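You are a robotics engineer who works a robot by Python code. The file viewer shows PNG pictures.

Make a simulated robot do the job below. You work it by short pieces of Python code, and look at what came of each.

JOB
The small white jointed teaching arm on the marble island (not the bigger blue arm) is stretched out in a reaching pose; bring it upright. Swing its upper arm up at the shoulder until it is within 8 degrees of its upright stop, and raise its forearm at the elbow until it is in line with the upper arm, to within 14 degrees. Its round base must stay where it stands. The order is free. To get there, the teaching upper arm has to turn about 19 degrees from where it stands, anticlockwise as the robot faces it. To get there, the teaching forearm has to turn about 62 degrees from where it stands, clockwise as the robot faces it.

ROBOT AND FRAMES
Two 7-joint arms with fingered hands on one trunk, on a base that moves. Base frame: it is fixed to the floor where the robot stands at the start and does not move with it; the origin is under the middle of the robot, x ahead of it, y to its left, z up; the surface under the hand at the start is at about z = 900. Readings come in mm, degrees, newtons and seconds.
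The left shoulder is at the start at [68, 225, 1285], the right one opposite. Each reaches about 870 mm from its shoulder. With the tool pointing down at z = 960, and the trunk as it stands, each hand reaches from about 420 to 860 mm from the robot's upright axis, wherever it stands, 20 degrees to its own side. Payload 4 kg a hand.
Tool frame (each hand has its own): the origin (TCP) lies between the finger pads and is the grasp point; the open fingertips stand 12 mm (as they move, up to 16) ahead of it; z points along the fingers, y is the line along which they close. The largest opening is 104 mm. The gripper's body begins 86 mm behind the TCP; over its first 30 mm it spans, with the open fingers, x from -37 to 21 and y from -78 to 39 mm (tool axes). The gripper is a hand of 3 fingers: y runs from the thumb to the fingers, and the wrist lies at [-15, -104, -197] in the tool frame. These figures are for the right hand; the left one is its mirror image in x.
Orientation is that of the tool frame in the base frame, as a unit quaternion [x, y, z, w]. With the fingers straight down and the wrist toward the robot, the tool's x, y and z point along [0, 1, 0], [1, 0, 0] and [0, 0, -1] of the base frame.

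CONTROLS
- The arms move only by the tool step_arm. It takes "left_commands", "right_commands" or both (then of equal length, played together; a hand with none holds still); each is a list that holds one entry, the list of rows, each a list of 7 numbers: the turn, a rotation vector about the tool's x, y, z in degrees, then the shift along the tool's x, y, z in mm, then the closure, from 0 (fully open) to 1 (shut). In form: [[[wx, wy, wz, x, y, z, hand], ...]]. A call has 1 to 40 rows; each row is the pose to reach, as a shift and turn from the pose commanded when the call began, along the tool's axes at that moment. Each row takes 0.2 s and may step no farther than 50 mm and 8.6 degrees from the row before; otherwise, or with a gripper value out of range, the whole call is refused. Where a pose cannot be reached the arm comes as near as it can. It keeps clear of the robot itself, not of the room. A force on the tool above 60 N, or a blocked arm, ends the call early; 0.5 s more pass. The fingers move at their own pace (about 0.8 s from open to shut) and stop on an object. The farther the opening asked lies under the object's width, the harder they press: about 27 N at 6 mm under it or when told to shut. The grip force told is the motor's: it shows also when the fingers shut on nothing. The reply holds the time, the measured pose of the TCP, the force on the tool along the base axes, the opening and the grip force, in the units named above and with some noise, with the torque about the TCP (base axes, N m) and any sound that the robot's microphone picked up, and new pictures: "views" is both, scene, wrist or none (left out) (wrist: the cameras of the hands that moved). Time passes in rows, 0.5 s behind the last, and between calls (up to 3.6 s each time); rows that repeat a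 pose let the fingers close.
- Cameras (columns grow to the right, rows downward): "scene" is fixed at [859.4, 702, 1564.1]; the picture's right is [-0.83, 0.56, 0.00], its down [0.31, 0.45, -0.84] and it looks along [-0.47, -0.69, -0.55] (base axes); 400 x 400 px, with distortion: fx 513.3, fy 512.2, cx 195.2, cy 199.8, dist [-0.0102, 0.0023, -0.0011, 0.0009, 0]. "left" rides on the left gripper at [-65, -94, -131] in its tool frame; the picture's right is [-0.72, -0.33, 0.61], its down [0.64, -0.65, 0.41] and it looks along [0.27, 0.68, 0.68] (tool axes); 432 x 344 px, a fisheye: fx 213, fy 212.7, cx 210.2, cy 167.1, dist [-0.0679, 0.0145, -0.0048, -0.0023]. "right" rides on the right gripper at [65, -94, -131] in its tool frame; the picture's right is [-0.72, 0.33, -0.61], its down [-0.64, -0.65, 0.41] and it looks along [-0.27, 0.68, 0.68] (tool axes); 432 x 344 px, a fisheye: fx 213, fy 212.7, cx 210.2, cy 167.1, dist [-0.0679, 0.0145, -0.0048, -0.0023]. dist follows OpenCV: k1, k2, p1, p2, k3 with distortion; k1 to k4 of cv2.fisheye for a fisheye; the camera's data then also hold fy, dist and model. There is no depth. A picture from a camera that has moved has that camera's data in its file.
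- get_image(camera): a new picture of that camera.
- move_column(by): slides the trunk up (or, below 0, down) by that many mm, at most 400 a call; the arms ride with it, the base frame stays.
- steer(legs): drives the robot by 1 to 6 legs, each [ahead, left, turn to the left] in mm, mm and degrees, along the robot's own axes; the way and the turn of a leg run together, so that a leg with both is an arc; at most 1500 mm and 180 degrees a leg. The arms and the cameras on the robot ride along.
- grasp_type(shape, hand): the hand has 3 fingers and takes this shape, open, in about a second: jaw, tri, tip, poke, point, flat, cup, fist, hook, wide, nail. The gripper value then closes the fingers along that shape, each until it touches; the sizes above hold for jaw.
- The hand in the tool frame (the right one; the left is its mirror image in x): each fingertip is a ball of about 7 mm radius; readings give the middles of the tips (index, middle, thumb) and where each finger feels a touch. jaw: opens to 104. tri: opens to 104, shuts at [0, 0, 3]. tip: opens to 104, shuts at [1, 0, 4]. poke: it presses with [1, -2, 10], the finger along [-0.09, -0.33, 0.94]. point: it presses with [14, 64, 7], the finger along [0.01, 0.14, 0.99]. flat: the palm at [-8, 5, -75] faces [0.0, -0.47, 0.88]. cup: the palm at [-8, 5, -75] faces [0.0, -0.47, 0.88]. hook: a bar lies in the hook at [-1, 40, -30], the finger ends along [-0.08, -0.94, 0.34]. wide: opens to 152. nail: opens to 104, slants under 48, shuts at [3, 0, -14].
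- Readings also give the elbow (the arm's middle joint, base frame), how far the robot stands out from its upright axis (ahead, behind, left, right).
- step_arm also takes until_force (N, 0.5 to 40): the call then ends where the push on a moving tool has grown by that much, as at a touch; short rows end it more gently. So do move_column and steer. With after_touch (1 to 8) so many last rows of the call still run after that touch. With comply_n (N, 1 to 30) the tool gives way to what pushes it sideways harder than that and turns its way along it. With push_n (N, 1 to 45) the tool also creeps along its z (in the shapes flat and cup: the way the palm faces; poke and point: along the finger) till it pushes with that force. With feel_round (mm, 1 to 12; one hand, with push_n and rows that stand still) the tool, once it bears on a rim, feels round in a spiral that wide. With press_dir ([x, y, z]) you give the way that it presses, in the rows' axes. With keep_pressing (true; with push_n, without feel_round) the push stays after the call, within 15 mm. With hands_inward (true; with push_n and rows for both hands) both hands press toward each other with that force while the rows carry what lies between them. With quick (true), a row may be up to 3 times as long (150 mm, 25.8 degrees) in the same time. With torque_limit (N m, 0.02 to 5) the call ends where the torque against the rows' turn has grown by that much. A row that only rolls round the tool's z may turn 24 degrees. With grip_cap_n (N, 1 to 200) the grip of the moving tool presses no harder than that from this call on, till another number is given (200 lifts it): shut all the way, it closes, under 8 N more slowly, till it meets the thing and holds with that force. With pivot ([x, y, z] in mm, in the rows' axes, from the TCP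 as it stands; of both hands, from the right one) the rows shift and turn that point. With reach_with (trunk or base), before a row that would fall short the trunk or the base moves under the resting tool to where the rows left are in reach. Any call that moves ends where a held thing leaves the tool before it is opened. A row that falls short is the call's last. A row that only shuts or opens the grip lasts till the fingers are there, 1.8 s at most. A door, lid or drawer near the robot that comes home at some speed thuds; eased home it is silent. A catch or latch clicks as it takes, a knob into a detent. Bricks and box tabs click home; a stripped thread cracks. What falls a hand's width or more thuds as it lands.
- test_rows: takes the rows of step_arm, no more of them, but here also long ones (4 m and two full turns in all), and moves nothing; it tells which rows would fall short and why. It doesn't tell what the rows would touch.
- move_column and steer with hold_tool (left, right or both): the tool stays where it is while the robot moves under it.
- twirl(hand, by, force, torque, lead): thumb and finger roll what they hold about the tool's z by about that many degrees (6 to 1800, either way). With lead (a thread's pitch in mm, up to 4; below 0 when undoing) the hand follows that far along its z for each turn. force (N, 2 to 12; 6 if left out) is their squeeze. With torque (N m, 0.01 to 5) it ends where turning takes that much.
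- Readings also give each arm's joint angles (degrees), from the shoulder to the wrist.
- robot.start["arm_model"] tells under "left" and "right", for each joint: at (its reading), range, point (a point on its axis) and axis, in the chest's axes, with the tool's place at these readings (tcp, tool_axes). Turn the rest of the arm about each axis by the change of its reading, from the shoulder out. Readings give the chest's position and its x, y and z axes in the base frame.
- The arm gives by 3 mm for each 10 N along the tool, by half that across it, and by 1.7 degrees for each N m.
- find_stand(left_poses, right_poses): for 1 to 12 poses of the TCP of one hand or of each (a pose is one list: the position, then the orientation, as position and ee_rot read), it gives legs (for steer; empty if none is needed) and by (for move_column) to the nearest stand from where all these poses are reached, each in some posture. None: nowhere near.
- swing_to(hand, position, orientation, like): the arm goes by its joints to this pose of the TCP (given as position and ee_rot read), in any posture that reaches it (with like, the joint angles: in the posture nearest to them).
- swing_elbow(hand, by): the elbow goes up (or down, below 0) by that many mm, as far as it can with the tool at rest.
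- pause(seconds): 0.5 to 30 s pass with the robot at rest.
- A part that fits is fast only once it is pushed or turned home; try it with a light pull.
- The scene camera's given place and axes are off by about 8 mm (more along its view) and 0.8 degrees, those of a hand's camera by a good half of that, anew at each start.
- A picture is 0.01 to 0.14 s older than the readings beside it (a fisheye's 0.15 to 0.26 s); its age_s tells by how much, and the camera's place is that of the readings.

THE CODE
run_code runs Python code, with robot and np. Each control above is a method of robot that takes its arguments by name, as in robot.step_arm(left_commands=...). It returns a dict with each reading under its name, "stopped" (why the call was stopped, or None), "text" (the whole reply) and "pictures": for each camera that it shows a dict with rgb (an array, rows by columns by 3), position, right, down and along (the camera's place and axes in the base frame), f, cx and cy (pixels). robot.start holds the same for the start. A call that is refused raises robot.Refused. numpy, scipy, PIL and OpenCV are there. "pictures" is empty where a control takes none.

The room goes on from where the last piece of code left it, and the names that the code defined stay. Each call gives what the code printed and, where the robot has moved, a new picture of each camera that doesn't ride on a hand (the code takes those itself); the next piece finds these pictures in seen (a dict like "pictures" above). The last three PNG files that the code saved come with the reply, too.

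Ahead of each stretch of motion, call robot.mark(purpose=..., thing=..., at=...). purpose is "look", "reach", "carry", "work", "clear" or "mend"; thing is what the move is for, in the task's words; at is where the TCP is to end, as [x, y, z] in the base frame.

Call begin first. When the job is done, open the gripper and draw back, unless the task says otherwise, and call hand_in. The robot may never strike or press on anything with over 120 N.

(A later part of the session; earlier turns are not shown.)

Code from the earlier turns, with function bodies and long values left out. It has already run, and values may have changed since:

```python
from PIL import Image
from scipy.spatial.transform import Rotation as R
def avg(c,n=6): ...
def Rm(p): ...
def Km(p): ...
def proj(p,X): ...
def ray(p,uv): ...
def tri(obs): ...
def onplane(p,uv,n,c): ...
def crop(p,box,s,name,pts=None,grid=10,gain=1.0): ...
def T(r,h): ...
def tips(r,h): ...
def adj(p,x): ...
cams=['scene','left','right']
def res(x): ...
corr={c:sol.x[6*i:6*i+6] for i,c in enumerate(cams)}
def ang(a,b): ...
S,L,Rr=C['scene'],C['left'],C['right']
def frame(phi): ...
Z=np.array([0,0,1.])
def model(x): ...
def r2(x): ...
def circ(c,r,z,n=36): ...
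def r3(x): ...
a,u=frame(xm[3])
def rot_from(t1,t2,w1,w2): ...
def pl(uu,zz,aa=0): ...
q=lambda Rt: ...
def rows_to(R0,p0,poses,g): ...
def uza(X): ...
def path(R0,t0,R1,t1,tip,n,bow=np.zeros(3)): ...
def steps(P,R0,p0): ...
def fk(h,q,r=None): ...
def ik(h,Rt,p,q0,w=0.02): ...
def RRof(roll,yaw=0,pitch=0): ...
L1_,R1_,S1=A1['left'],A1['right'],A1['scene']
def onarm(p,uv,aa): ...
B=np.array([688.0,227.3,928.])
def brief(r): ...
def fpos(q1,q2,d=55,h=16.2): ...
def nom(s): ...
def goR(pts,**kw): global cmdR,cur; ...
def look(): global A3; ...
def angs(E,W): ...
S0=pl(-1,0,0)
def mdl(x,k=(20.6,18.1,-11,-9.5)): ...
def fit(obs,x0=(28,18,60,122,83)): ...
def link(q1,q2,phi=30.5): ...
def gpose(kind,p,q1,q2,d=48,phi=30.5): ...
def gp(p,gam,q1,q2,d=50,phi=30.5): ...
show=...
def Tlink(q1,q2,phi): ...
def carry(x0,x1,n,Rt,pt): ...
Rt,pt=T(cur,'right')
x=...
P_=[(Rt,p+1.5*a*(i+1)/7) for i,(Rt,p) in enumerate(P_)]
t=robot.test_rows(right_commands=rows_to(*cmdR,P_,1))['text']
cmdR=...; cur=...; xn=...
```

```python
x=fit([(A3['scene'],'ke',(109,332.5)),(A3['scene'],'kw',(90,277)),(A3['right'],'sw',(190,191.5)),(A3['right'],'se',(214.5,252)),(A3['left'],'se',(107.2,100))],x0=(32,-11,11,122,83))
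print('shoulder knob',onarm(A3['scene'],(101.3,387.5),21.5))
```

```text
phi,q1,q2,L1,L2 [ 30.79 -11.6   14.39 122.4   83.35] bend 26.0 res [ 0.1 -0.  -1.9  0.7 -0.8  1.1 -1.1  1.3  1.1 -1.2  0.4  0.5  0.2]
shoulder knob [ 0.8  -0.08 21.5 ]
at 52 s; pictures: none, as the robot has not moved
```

```python
P_=carry(x,(28.5,3.3,5.0),9,*cmdR)
P_=[(Rt,p+(1.5*a-1.0*Z)*(i+1)/9) for i,(Rt,p) in enumerate(P_)]
t=robot.test_rows(right_commands=rows_to(*cmdR,P_,1))['text']; print(t)
if t.startswith('every row'):
    cur=robot.step_arm(right_commands=rows_to(*cmdR,P_+[P_[-1]]*2,1),until_force=10,views='both'); brief(cur); print(cur['text'])
    R2,p2=T(cur,'right'); print('vs expected',p2-P_[-1][1],np.degrees(R.from_matrix(R2@P_[-1][0].T).as_rotvec()))
    cmdR=P_[-1]
    tq=np.array(cur['right_ft_torque']); print('torque u,z,a',tq@u,tq[2],tq@a)
    show(cur)
```

```text
every row is in reach
right fingertips at the last pose, as now bent (base frame): [[701.0, 228.0, 1143.0], [703.0, 220.0, 1126.0], [681.0, 218.0, 1136.0]]
t 54.6 stopped None
left tip uza [  2.45 -30.99 -32.38] F uza [ 0.3  21.5  -1.75] tq [-0.21, -0.15, -0.02]
right tip uza [  3.17 178.08  12.32] F uza [-0.7 -2.4 -1.1] tq [0.02, -0.08, 0.06]
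   left_mean force: [-0.11, 1.5, 22.6]
   left_touch: [[-9.1, -0.8, 7.5], -, -]
   right_mean force: [-1.38, -0.01, -2.73]
   right_touch: [[7.5, 6.2, 2.2], [-11.1, 5.2, 4.2], [1.4, -8.0, 2.5]]
clock: 54.6
left_position: [655.4, 216.6, 933.7]
left_ee_rot: [0.555, 0.735, 0.284, 0.267]
left_wrist_force: [-1.4, -1.1, 21.5]
left_mean force: [-0.11, 1.5, 22.6]
left_still pressing with: 22
left_ft_torque: [-0.21, -0.15, -0.02]
left_gripper_width: 0.0
left_grip_force: 0.0
left_shape: poke
left_fingertips: [[-8.1, 0.2, 2.8], [8.9, -4.2, -47.1], [-5.6, -3.9, -41.1]]
left_touch: [[-9.1, -0.8, 7.5], -, -]
left_joint angles: [17.9, 33.8, -39.9, 96.5, -45.2, -55.2, 91.5]
left_elbow: [196.5, 378.3, 1027.1]
right_position: [690.6, 220.4, 1136.3]
right_ee_rot: [0.534, 0.686, 0.31, -0.385]
right_wrist_force: [-1.3, 0.1, -2.4]
right_mean force: [-1.38, -0.01, -2.73]
right_ft_torque: [0.02, -0.08, 0.06]
right_gripper_width: 8.1
right_grip_force: 25.2
right_shape: jaw
right_fingertips: [[8.0, 10.6, 3.4], [-12.3, 8.6, 2.9], [1.6, -13.2, 3.1]]
right_touch: [[7.5, 6.2, 2.2], [-11.1, 5.2, 4.2], [1.4, -8.0, 2.5]]
right_joint angles: [67.6, 7.7, -38.6, 53.0, -104.0, 39.1, -140.2]
right_elbow: [387.7, -180.6, 1183.3]
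right joints allow a turn about the tool's z of: [60.0, -10.0]
trunk travel left (down, up): [-700.0, 240.0]
robot x, y, heading: [1.1, 1.5, 0.1]
stands out: [752.0, 340.0, 462.0, 302.0]
chest position: [-1.2, 1.5, 1281.4]
chest axes: [[1.0, 0.0002, 0.002], [-0.0002, 1.0, -0.0017], [-0.002, 0.0017, 1.0]]
vs expected [-2.7   0.53  0.05] [0.17 0.15 0.06]
torque u,z,a 0.07991392432359055 0.06 -0.02034120692592851
at 55 s; pictures: scene, l.png, r.png, s.png
```

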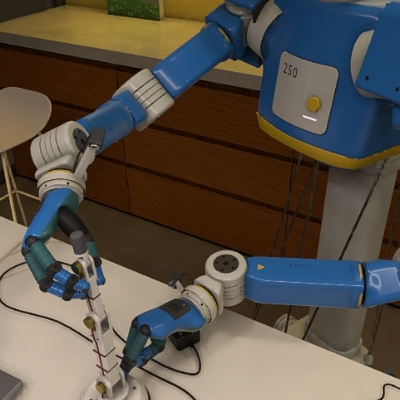

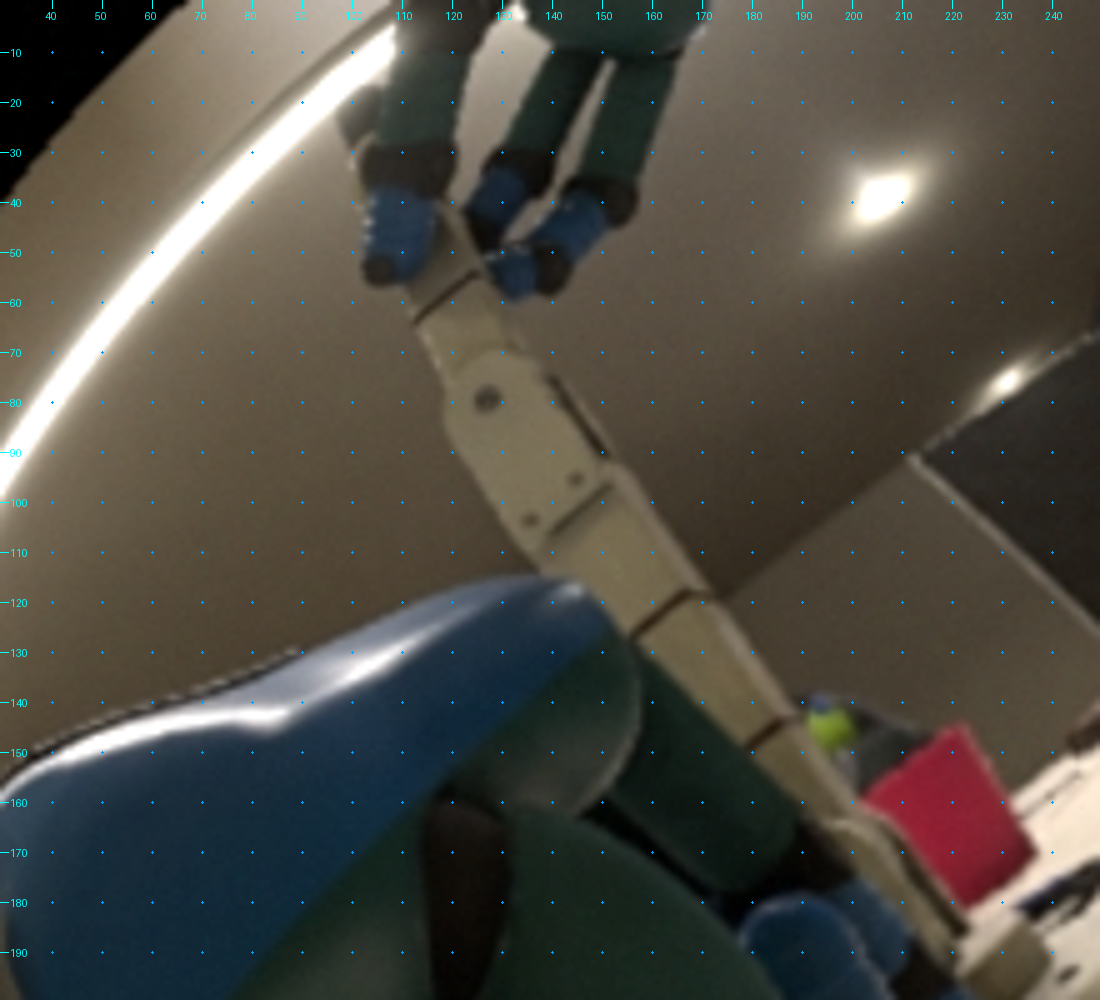

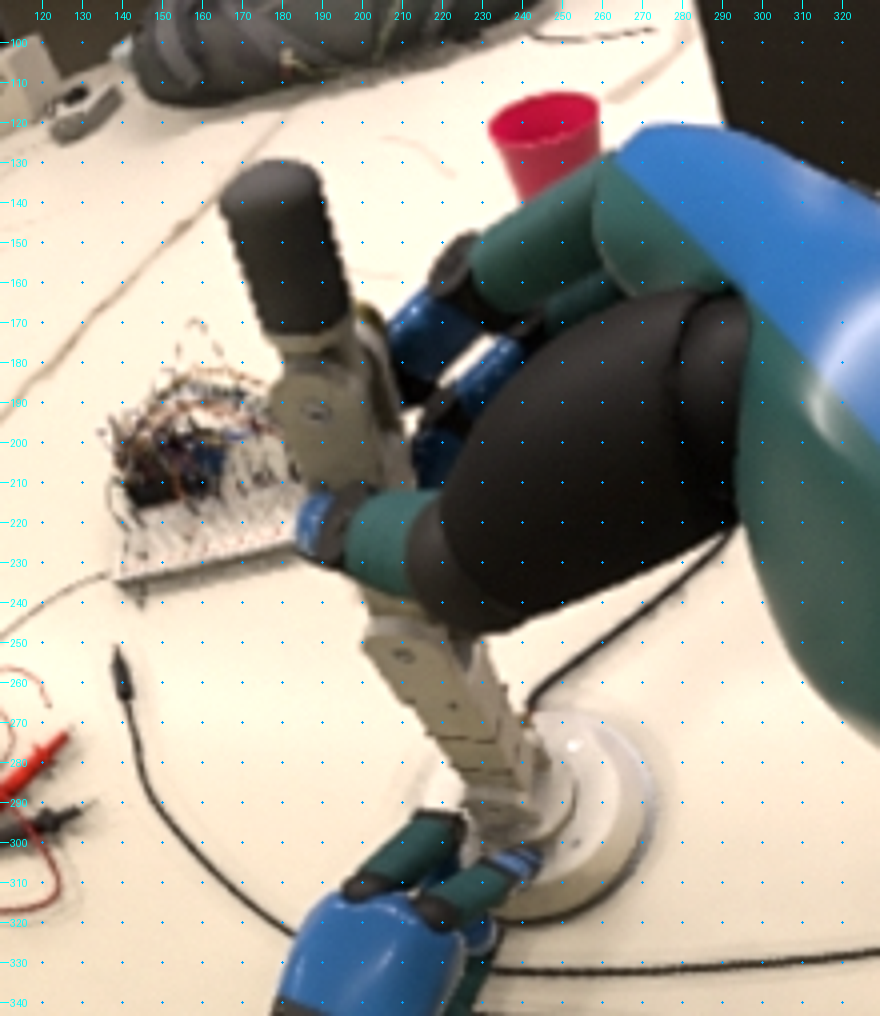

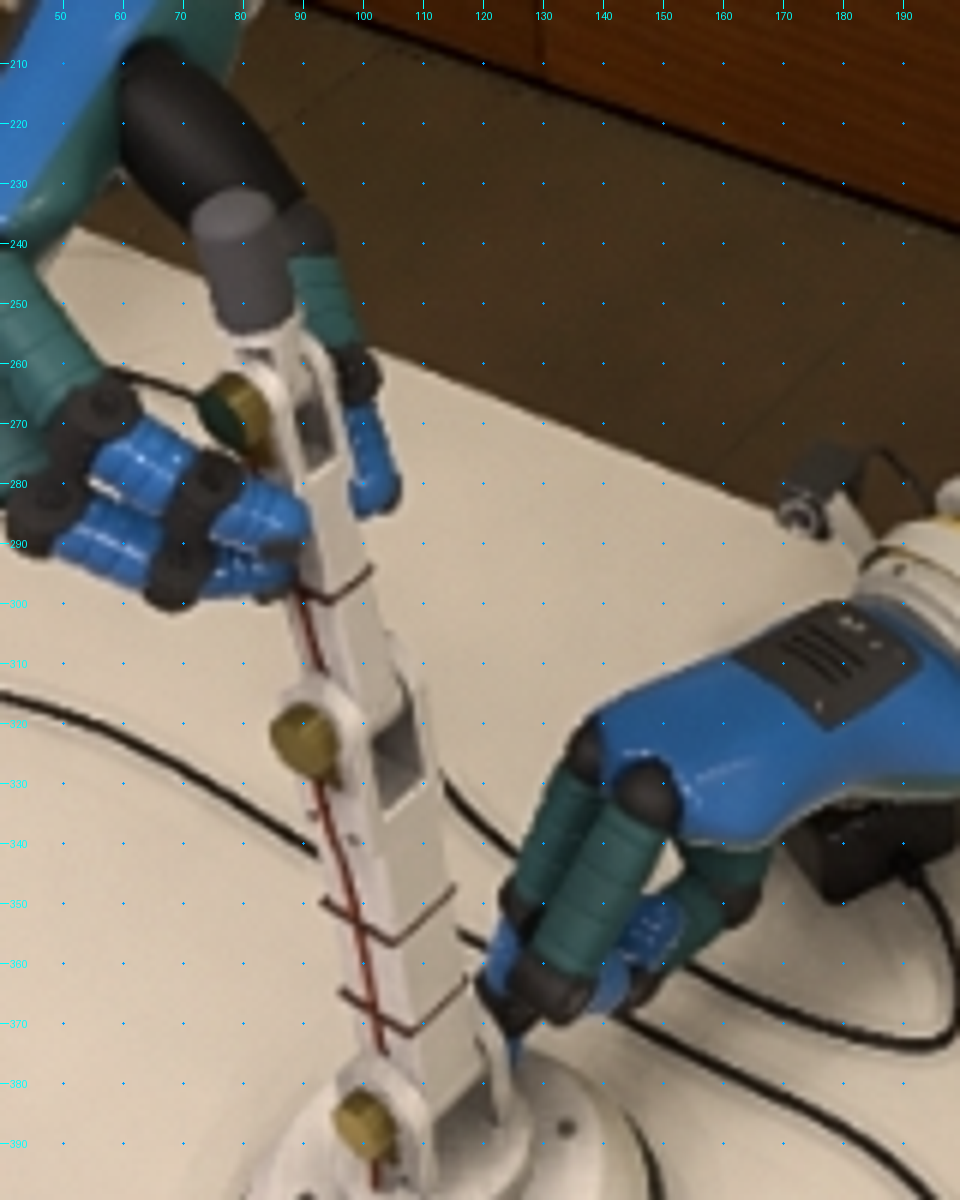

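```python
x=fit([(A3['scene'],'ke',(90,322.5)),(A3['scene'],'kw',(77.7,268)),(A3['right'],'sw',(188.3,192.5)),(A3['right'],'se',(210,253.3)),(A3['left'],'se',(127,79.3))],x0=(28,2,7,122,83))
print(uza(tri([(A3['right'],(210,253.3)),(A3['left'],(127,79.3))])[0]))
a_,u_=frame(x[0])
for nm,uv,k in [('ks',(99.8,386.7),21.5),('ke',(90,322.5),20.6),('kw',(77.7,268),18.1)]:
    X=onplane(A3['scene'],uv,a_,a_@S0+k)-S0; print(nm,X@u_,X[2])
```

```text
phi,q1,q2,L1,L2 [ 23.05   1.22   5.93 122.97  83.19] bend 4.7 res [-1.   0.8 -1.5  1.7 -0.4 -0.3  1.4 -0.7 -1.3  1.2  1.   0.3 -0.3]
[[  0.95 123.18 -11.92]]
ks 2.685828234519381 -0.39868538272696696
ke 0.5000593321584713 125.53113133997056
kw 8.067928196291453 209.6472585551395
at 55 s; pictures: none, as the robot has not moved
```

```python
P_=carry(x,(26.5,x[1]+1.7,x[2]+1.7),3,*cmdR)
P_=[(Rt,p-0.8*Z*(i+1)/3) for i,(Rt,p) in enumerate(P_)]
t=robot.test_rows(right_commands=rows_to(*cmdR,P_,1))['text']; print(t)
if t.startswith('every row'):
    cur=robot.step_arm(right_commands=rows_to(*cmdR,P_,1),until_force=10); brief(cur); cmdR=P_[-1]
    robot.mark(purpose='clear',thing='forearm of the white teaching arm',at=[float(v) for v in cmdR[1]-90*cmdR[0][:,2]])
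    cur=robot.step_arm(right_commands=rows_to(*cmdR,[cmdR]*2,[0.75,0.4]),views='both'); brief(cur); print(cur['right_gripper_width'],cur['right_fingertips'])
    show(cur)
```

```text
every row is in reach
right fingertips at the last pose, as now bent (base frame): [[702.0, 224.0, 1142.0], [704.0, 215.0, 1124.0], [681.0, 215.0, 1136.0]]
t 56.4 stopped None
left tip uza [  1.84 -31.09 -31.02] F uza [ 1.54 22.   -0.72] tq [0.03, -0.1, 0.02]
right tip uza [ 10.34 176.09   8.58] F uza [ 0.07 -3.4  -3.45] tq [-0.06, -0.05, 0.06]
   left_touch: [[-0.7, -0.7, 5.5], -, -]
   right_touch: [[4.5, 6.5, -1.7], [-7.8, 4.9, 4.2], [2.1, -9.1, 2.0]]
t 58.5 stopped None
left tip uza [ -0.22 -30.42 -31.37] F uza [ 1.06 21.1  -0.57] tq [0.03, -0.12, -0.03]
right tip uza [ 14.31 178.23  39.79] F uza [ 0.22  0.1  -0.23] tq [0.0, 0.0, 0.01]
   left_mean force: [-0.12, -1.37, 21.62]
   left_touch: [[1.2, 1.9, 8.1], -, -]
   right_mean force: [-0.38, -0.29, -0.92]
61.5 [[6.6, 38.8, 3.9], [-10.3, 37.7, 5.5], [0.1, -38.7, 2.9]]
at 59 s; pictures: scene, l.png, r.png, s.png
```

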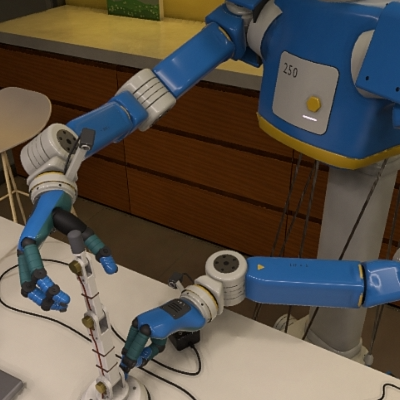

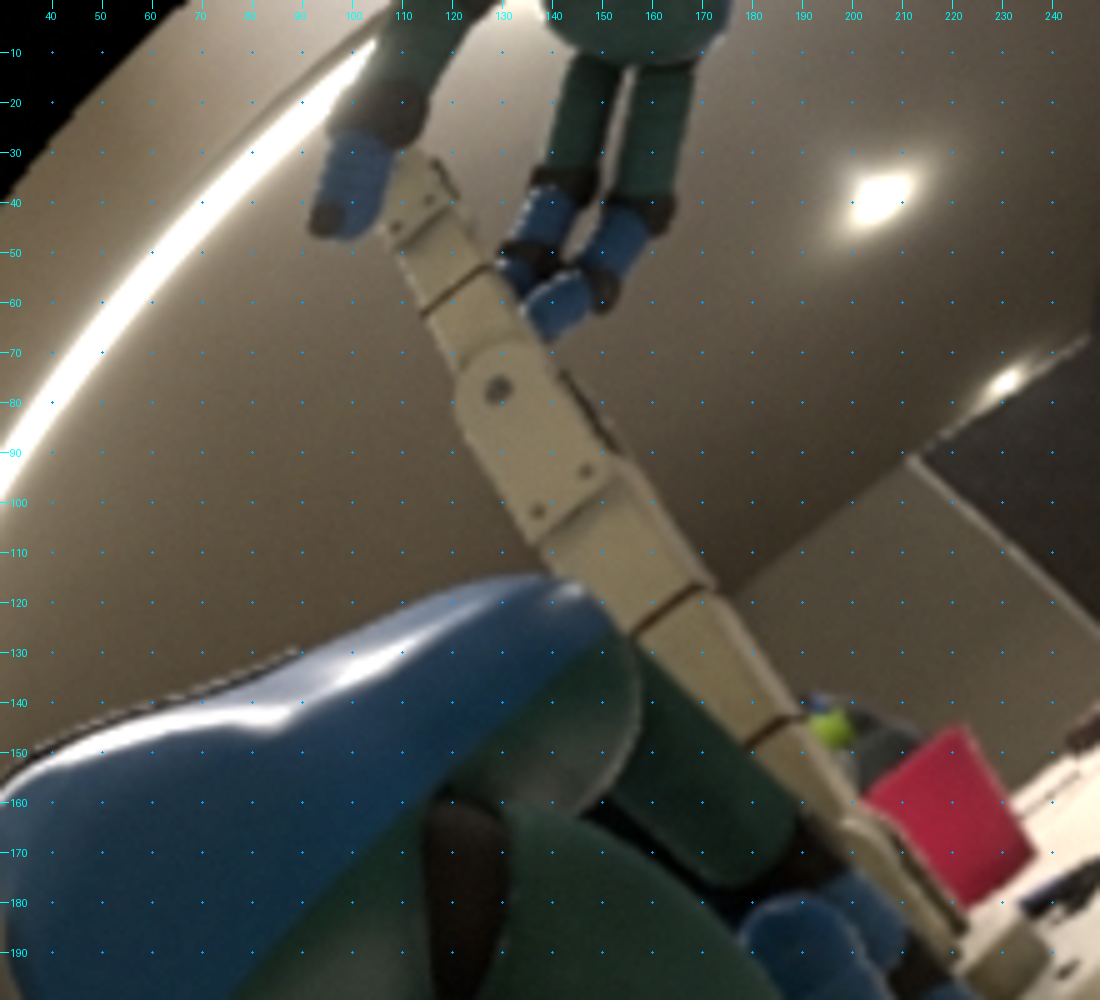

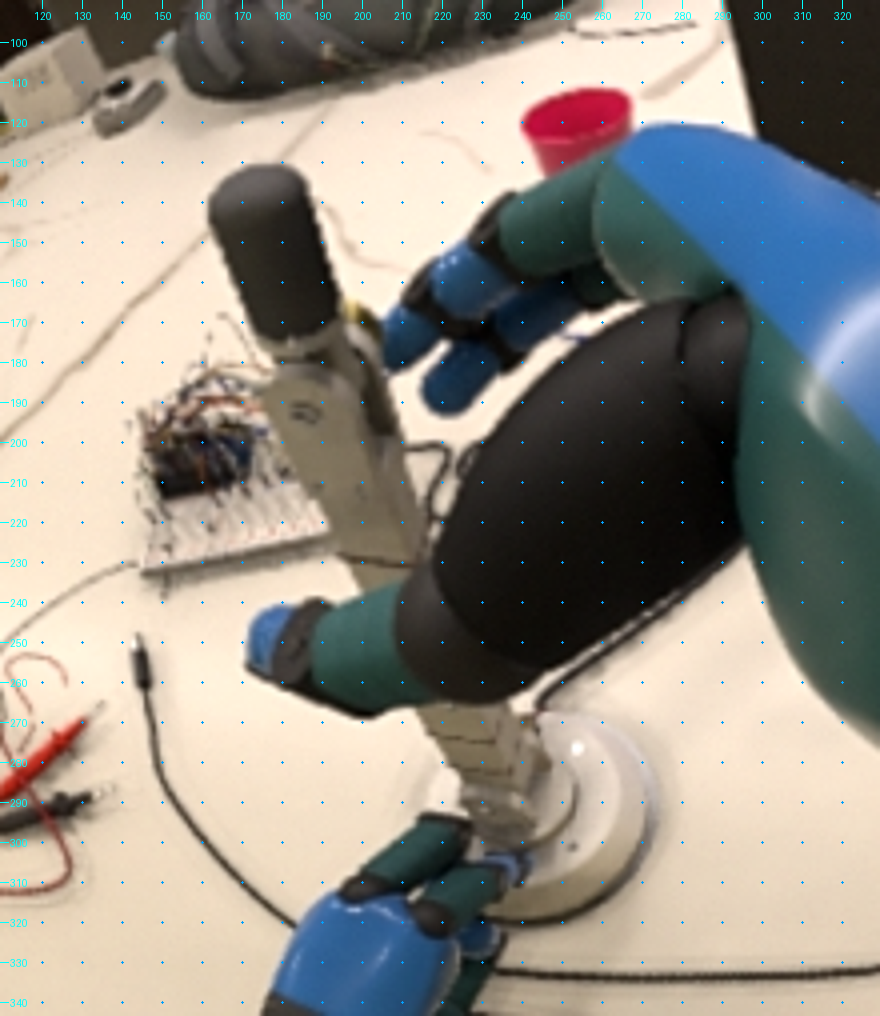

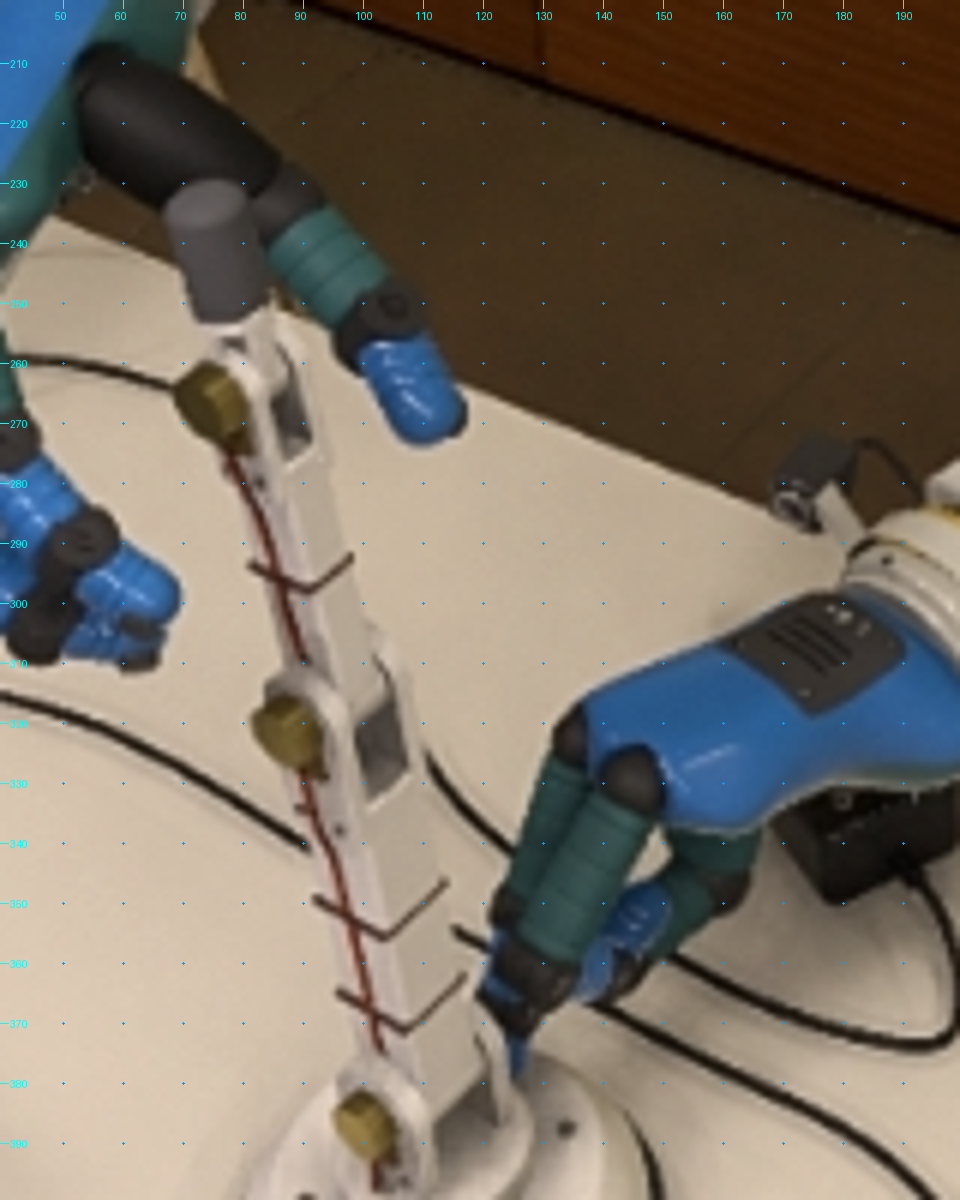

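```python
x=fit([(A3['scene'],'ke',(87,321.3)),(A3['scene'],'kw',(74,266.3)),(A3['right'],'sw',(185.7,192.7)),(A3['left'],'se',(129.2,77.2))],x0=(25,2,7,122,83))
Rl,pl_=T(cur,'left'); Rr_,pr_=cmdR
# left: up off the ring, then back; right: straight back along the fingers, then toward the robot
dL=[6*Z-1.5*a,14*Z-6*a,28*Z-18*a,48*Z-38*a-3*u,72*Z-62*a-10*u,96*Z-86*a-20*u,118*Z-106*a-32*u,134*Z-120*a-42*u,142*Z-127*a-47*u]
PL=[(Rl,pl_+d) for d in dL]
zb=-Rr_[:,2]
dR=[8*zb,22*zb,42*zb,64*zb-4*a,86*zb-16*a,104*zb-36*a,118*zb-60*a,127*zb-80*a,131*zb-92*a]
PR=[(Rr_,pr_+d) for d in dR]; GR=[0.35,0.3,0.2,0.1,0,0,0,0,0]
rl=rows_to(Rl,pl_,PL,0); rr=rows_to(Rr_,pr_,PR,GR)
t=robot.test_rows(left_commands=rl,right_commands=rr)['text']; print(t)
print('left end',PL[-1][1],'cam',PL[-1][1]+Rl@[-65,-94,-131],'wrist',PL[-1][1]+Rl@[15,-104,-197]); print('right end',PR[-1][1],'wrist',PR[-1][1]+Rr_@[-15,-104,-197])
if t.startswith('every row') and 0.5<x[1]<5.5 and 0<x[2]-x[1]<10:
    robot.mark(purpose='clear',thing='white teaching arm',at=[float(v) for v in PR[-1][1]])
    cur=robot.step_arm(left_commands=rl,right_commands=rr); print(cur['text'])
    A3={c:adj(avg(c,3),corr[c]) for c in cams}
    pts=np.vstack([circ(B,41,928)])
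    crop(A3['left'],(0,0,432,344),3,'l.png',pts=proj(A3['left'],pts),grid=20,gain=1.3)
    crop(A3['right'],(0,0,432,344),3,'r.png',pts=proj(A3['right'],pts),grid=20,gain=1.1)
    crop(A3['scene'],(0,215,220,400),6,'s.png',grid=10,gain=1.1)
```

```text
phi,q1,q2,L1,L2 [ 23.21   3.42   7.14 123.14  83.37] bend 3.7 res [-0.8  0.6 -1.8  1.6 -0.6  0.3 -0.1  0.3  1.1  0.5 -0.3]
every row is in reach
left fingertips at the last pose, as now bent (base frame): [[530.0, 195.0, 1063.0], [489.0, 198.0, 1093.0], [497.0, 184.0, 1090.0]]
right fingertips at the last pose, as now bent (base frame): [[682.0, 79.0, 1203.0], [684.0, 71.0, 1188.0], [609.0, 53.0, 1198.0]]
left end [ 521.4   193.73 1076.  ] cam [ 381.73   94.14 1104.2 ] wrist [ 309.22  161.19 1137.41]
right end [ 647.99   62.67 1199.15] wrist [ 600.45 -139.43 1281.27]
clock: 61.8
left_position: [527.1, 196.1, 1063.6]
left_ee_rot: [0.559, 0.737, 0.28, 0.256]
left_wrist_force: [-0.2, -0.5, 0.2]
left_ft_torque: [-0.02, 0.02, -0.01]
left_gripper_width: 0.0
left_grip_force: 0.0
left_shape: poke
left_fingertips: [[-2.4, -1.6, 2.6], [8.9, -4.2, -47.1], [-6.3, -3.4, -40.7]]
left_joint angles: [9.5, 41.6, -37.3, 136.9, -35.2, -78.7, 70.8]
left_elbow: [145.5, 420.4, 1040.9]
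right_position: [646.1, 60.3, 1200.7]
right_ee_rot: [0.51, 0.694, 0.306, -0.405]
right_wrist_force: [-0.9, -0.1, 0.4]
right_ft_torque: [0.02, 0.01, -0.01]
right_gripper_width: 102.9
right_grip_force: 0.0
right_shape: jaw
right_fingertips: [[6.6, 57.3, 2.9], [-10.5, 59.8, 4.0], [0.1, -58.6, 2.3]]
right_joint angles: [55.5, 30.7, -29.9, 84.5, -96.6, 52.8, -135.4]
right_elbow: [359.4, -326.0, 1162.0]
left joints allow a turn about the tool's z of: [340.0, -90.0]
right joints allow a turn about the tool's z of: [110.0, -20.0]
trunk travel left (down, up): [-700.0, 240.0]
robot x, y, heading: [1.2, 1.3, 0.1]
stands out: [731.0, 340.0, 500.0, 406.0]
chest position: [3.5, -0.4, 1284.3]
chest axes: [[1.0, 0.0, -0.0023], [0.0, 1.0, -0.0004], [0.0023, 0.0004, 1.0]]
at 62 s; pictures: scene, l.png, r.png, s.png
```

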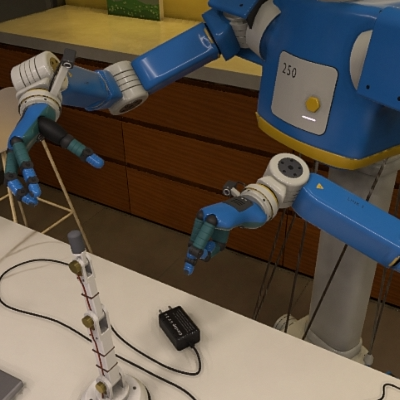

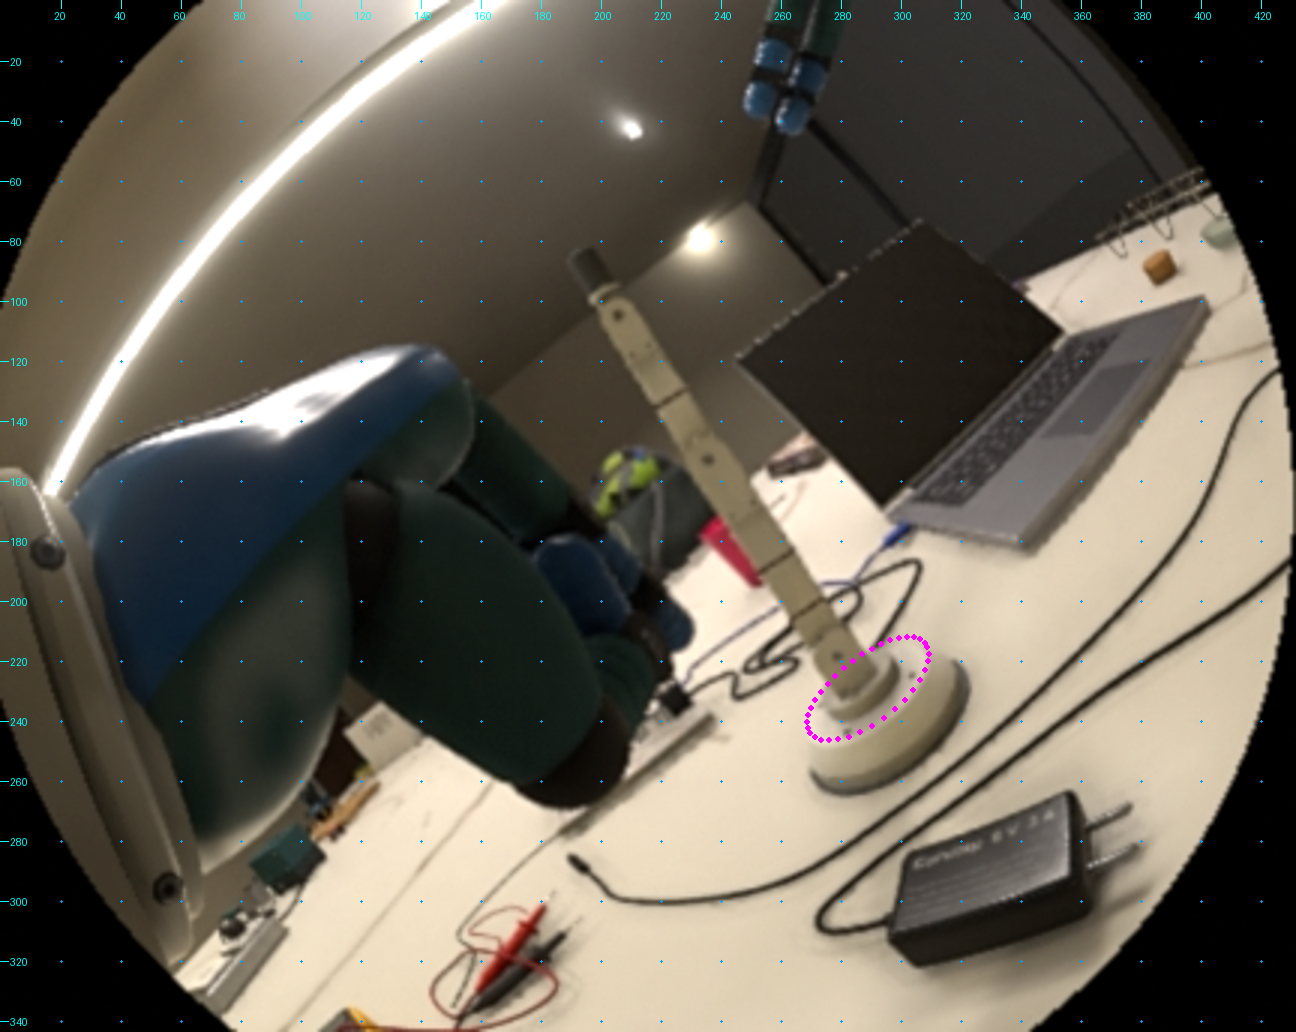

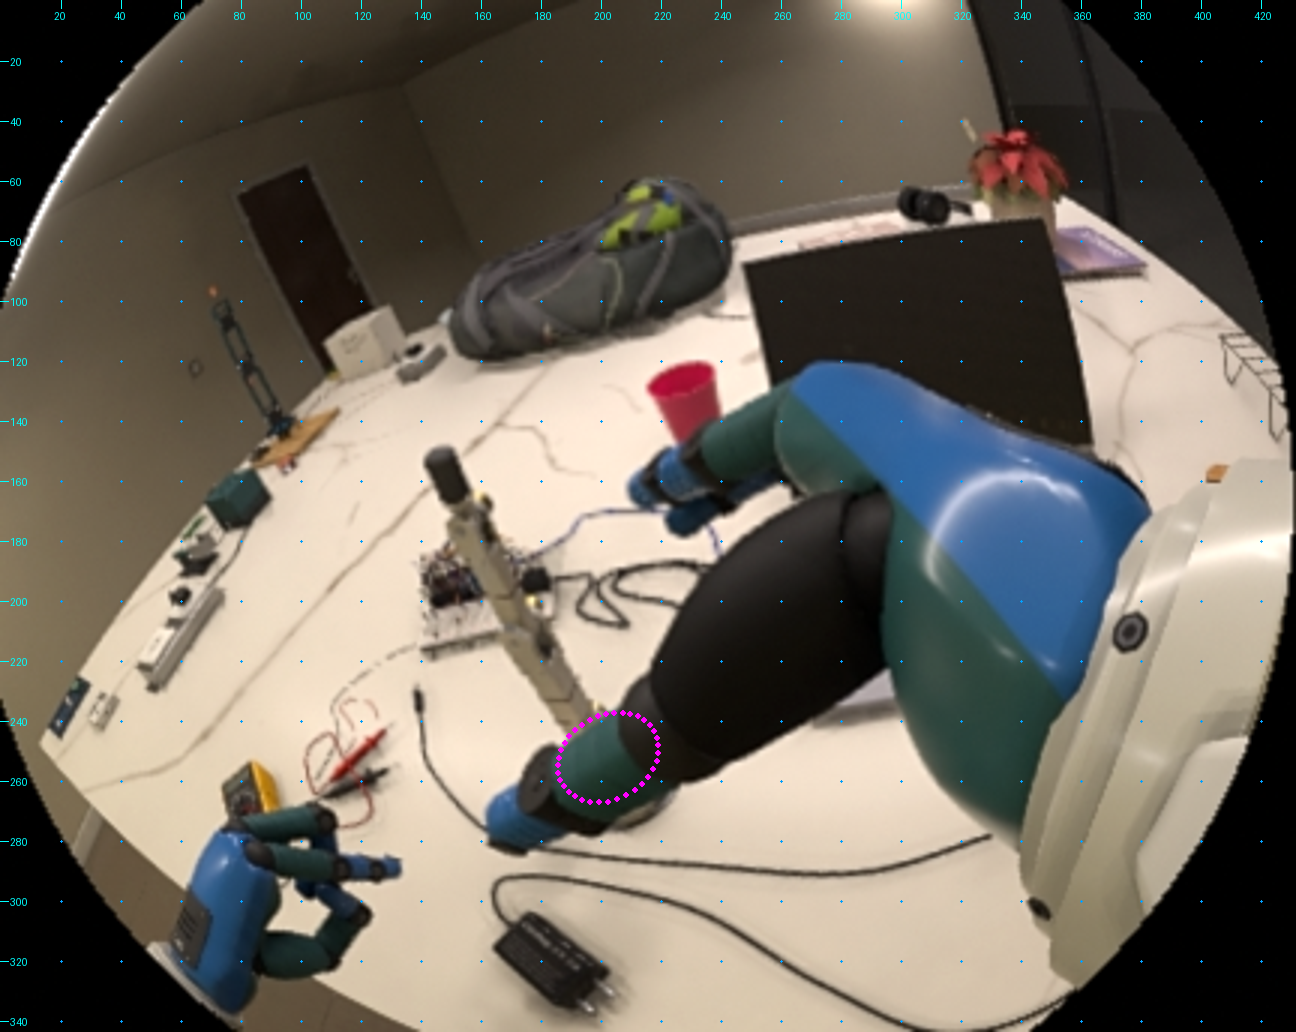

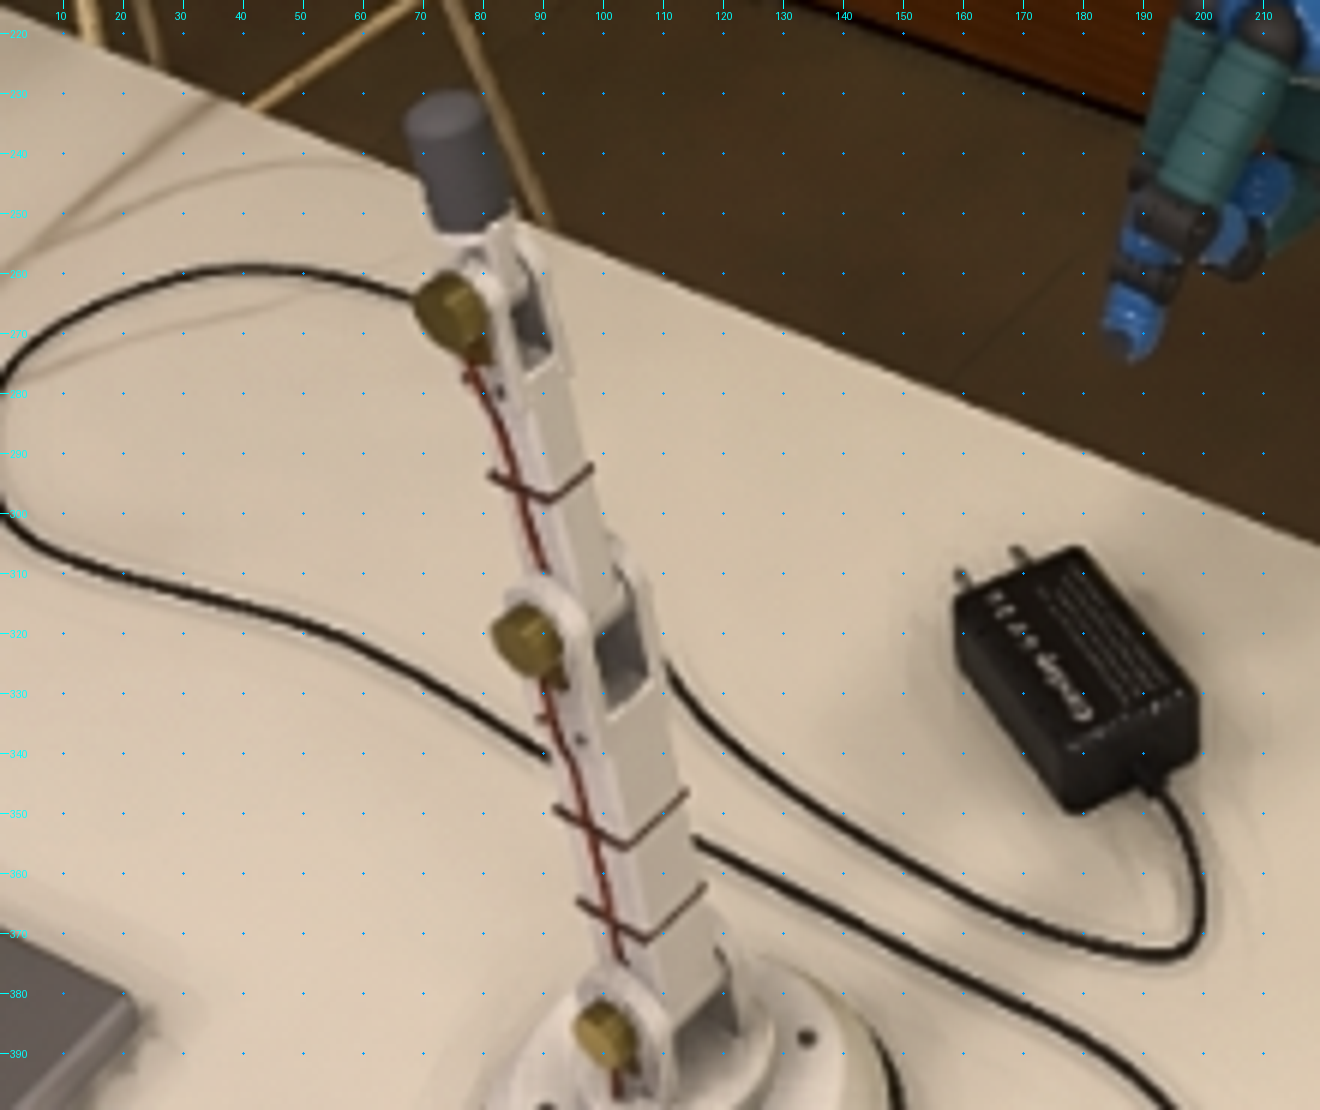

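```python
Lf=A3['left']; a_,u_=frame(23.5)
Pn={}
for nm,uv,k in [('S',(278.7,218.3),-14),('E',(235.5,152.7),-11.5),('W',(205.5,104.7),-9.5)]:
    X=onplane(Lf,uv,a_,a_@S0+k)-S0; Pn[nm]=np.array([X@u_,X[2]])
q1=np.degrees(np.arctan2(*(Pn['E']-Pn['S']))); q2=np.degrees(np.arctan2(*(Pn['W']-Pn['E'])))
print(Pn,'upper arm from vertical',q1,'bend',q2-q1)
x=fit([(A3['scene'],'ke',(87,321.3)),(A3['scene'],'kw',(74,266.3)),(Lf,'se',(235.5,152.7)),(Lf,'sw',(205.5,104.7))],x0=(25,2,7,122,83))
print('base screw now/start',onplane(A3['scene'],(133.9,387.4),Z,928),onplane(S,(133.7,387.3),Z,928))
c0=Image.fromarray(R1_['rgb']).crop((20,110,130,220)).resize((550,550),Image.BICUBIC); c1=Image.fromarray(A3['right']['rgb']).crop((40,70,150,180)).resize((550,550),Image.BICUBIC)
c=Image.new('RGB',(1100,550)); c.paste(c0,(0,0)); c.paste(c1,(550,0)); c.save('blue.png')
```

```text
{'S': array([-2.11, -1.6 ]), 'E': array([  6.24, 120.63]), 'W': array([ 16.99, 204.56])} upper arm from vertical 3.905506400360397 bend 3.3922770455213698
phi,q1,q2,L1,L2 [ 16.73   3.15   7.26 121.98  83.22] bend 4.1 res [-1.1  0.3 -1.3  1.1 -1.  -0.2 -0.6  0.3 -0.   0.3 -0.8]
base screw now/start [657.88 236.57 928.  ] [658.04 236.25 928.  ]
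at 62 s; pictures: blue.png
```

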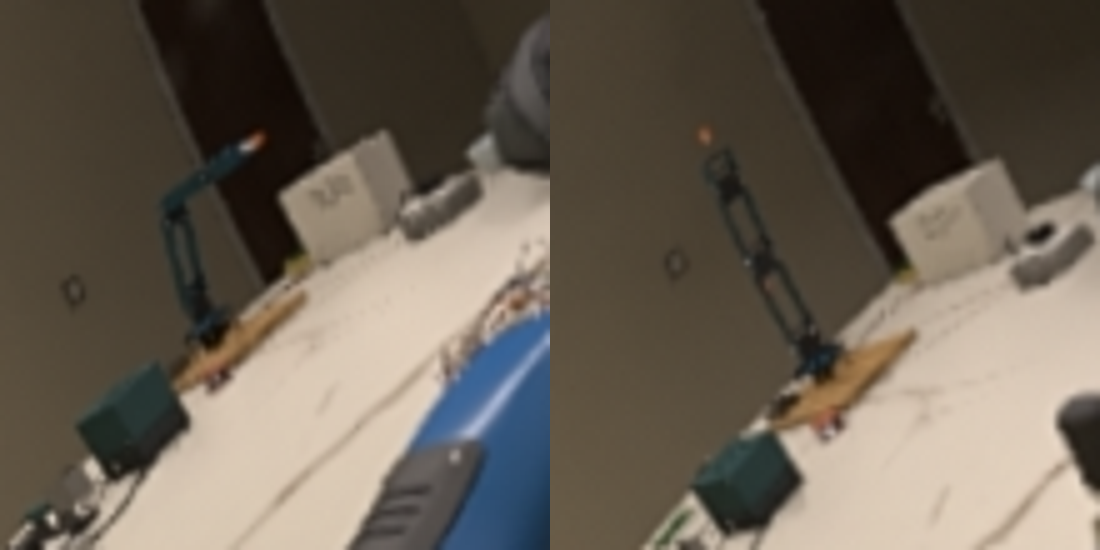

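Request:
hand_in()

```text
Handed in.
```

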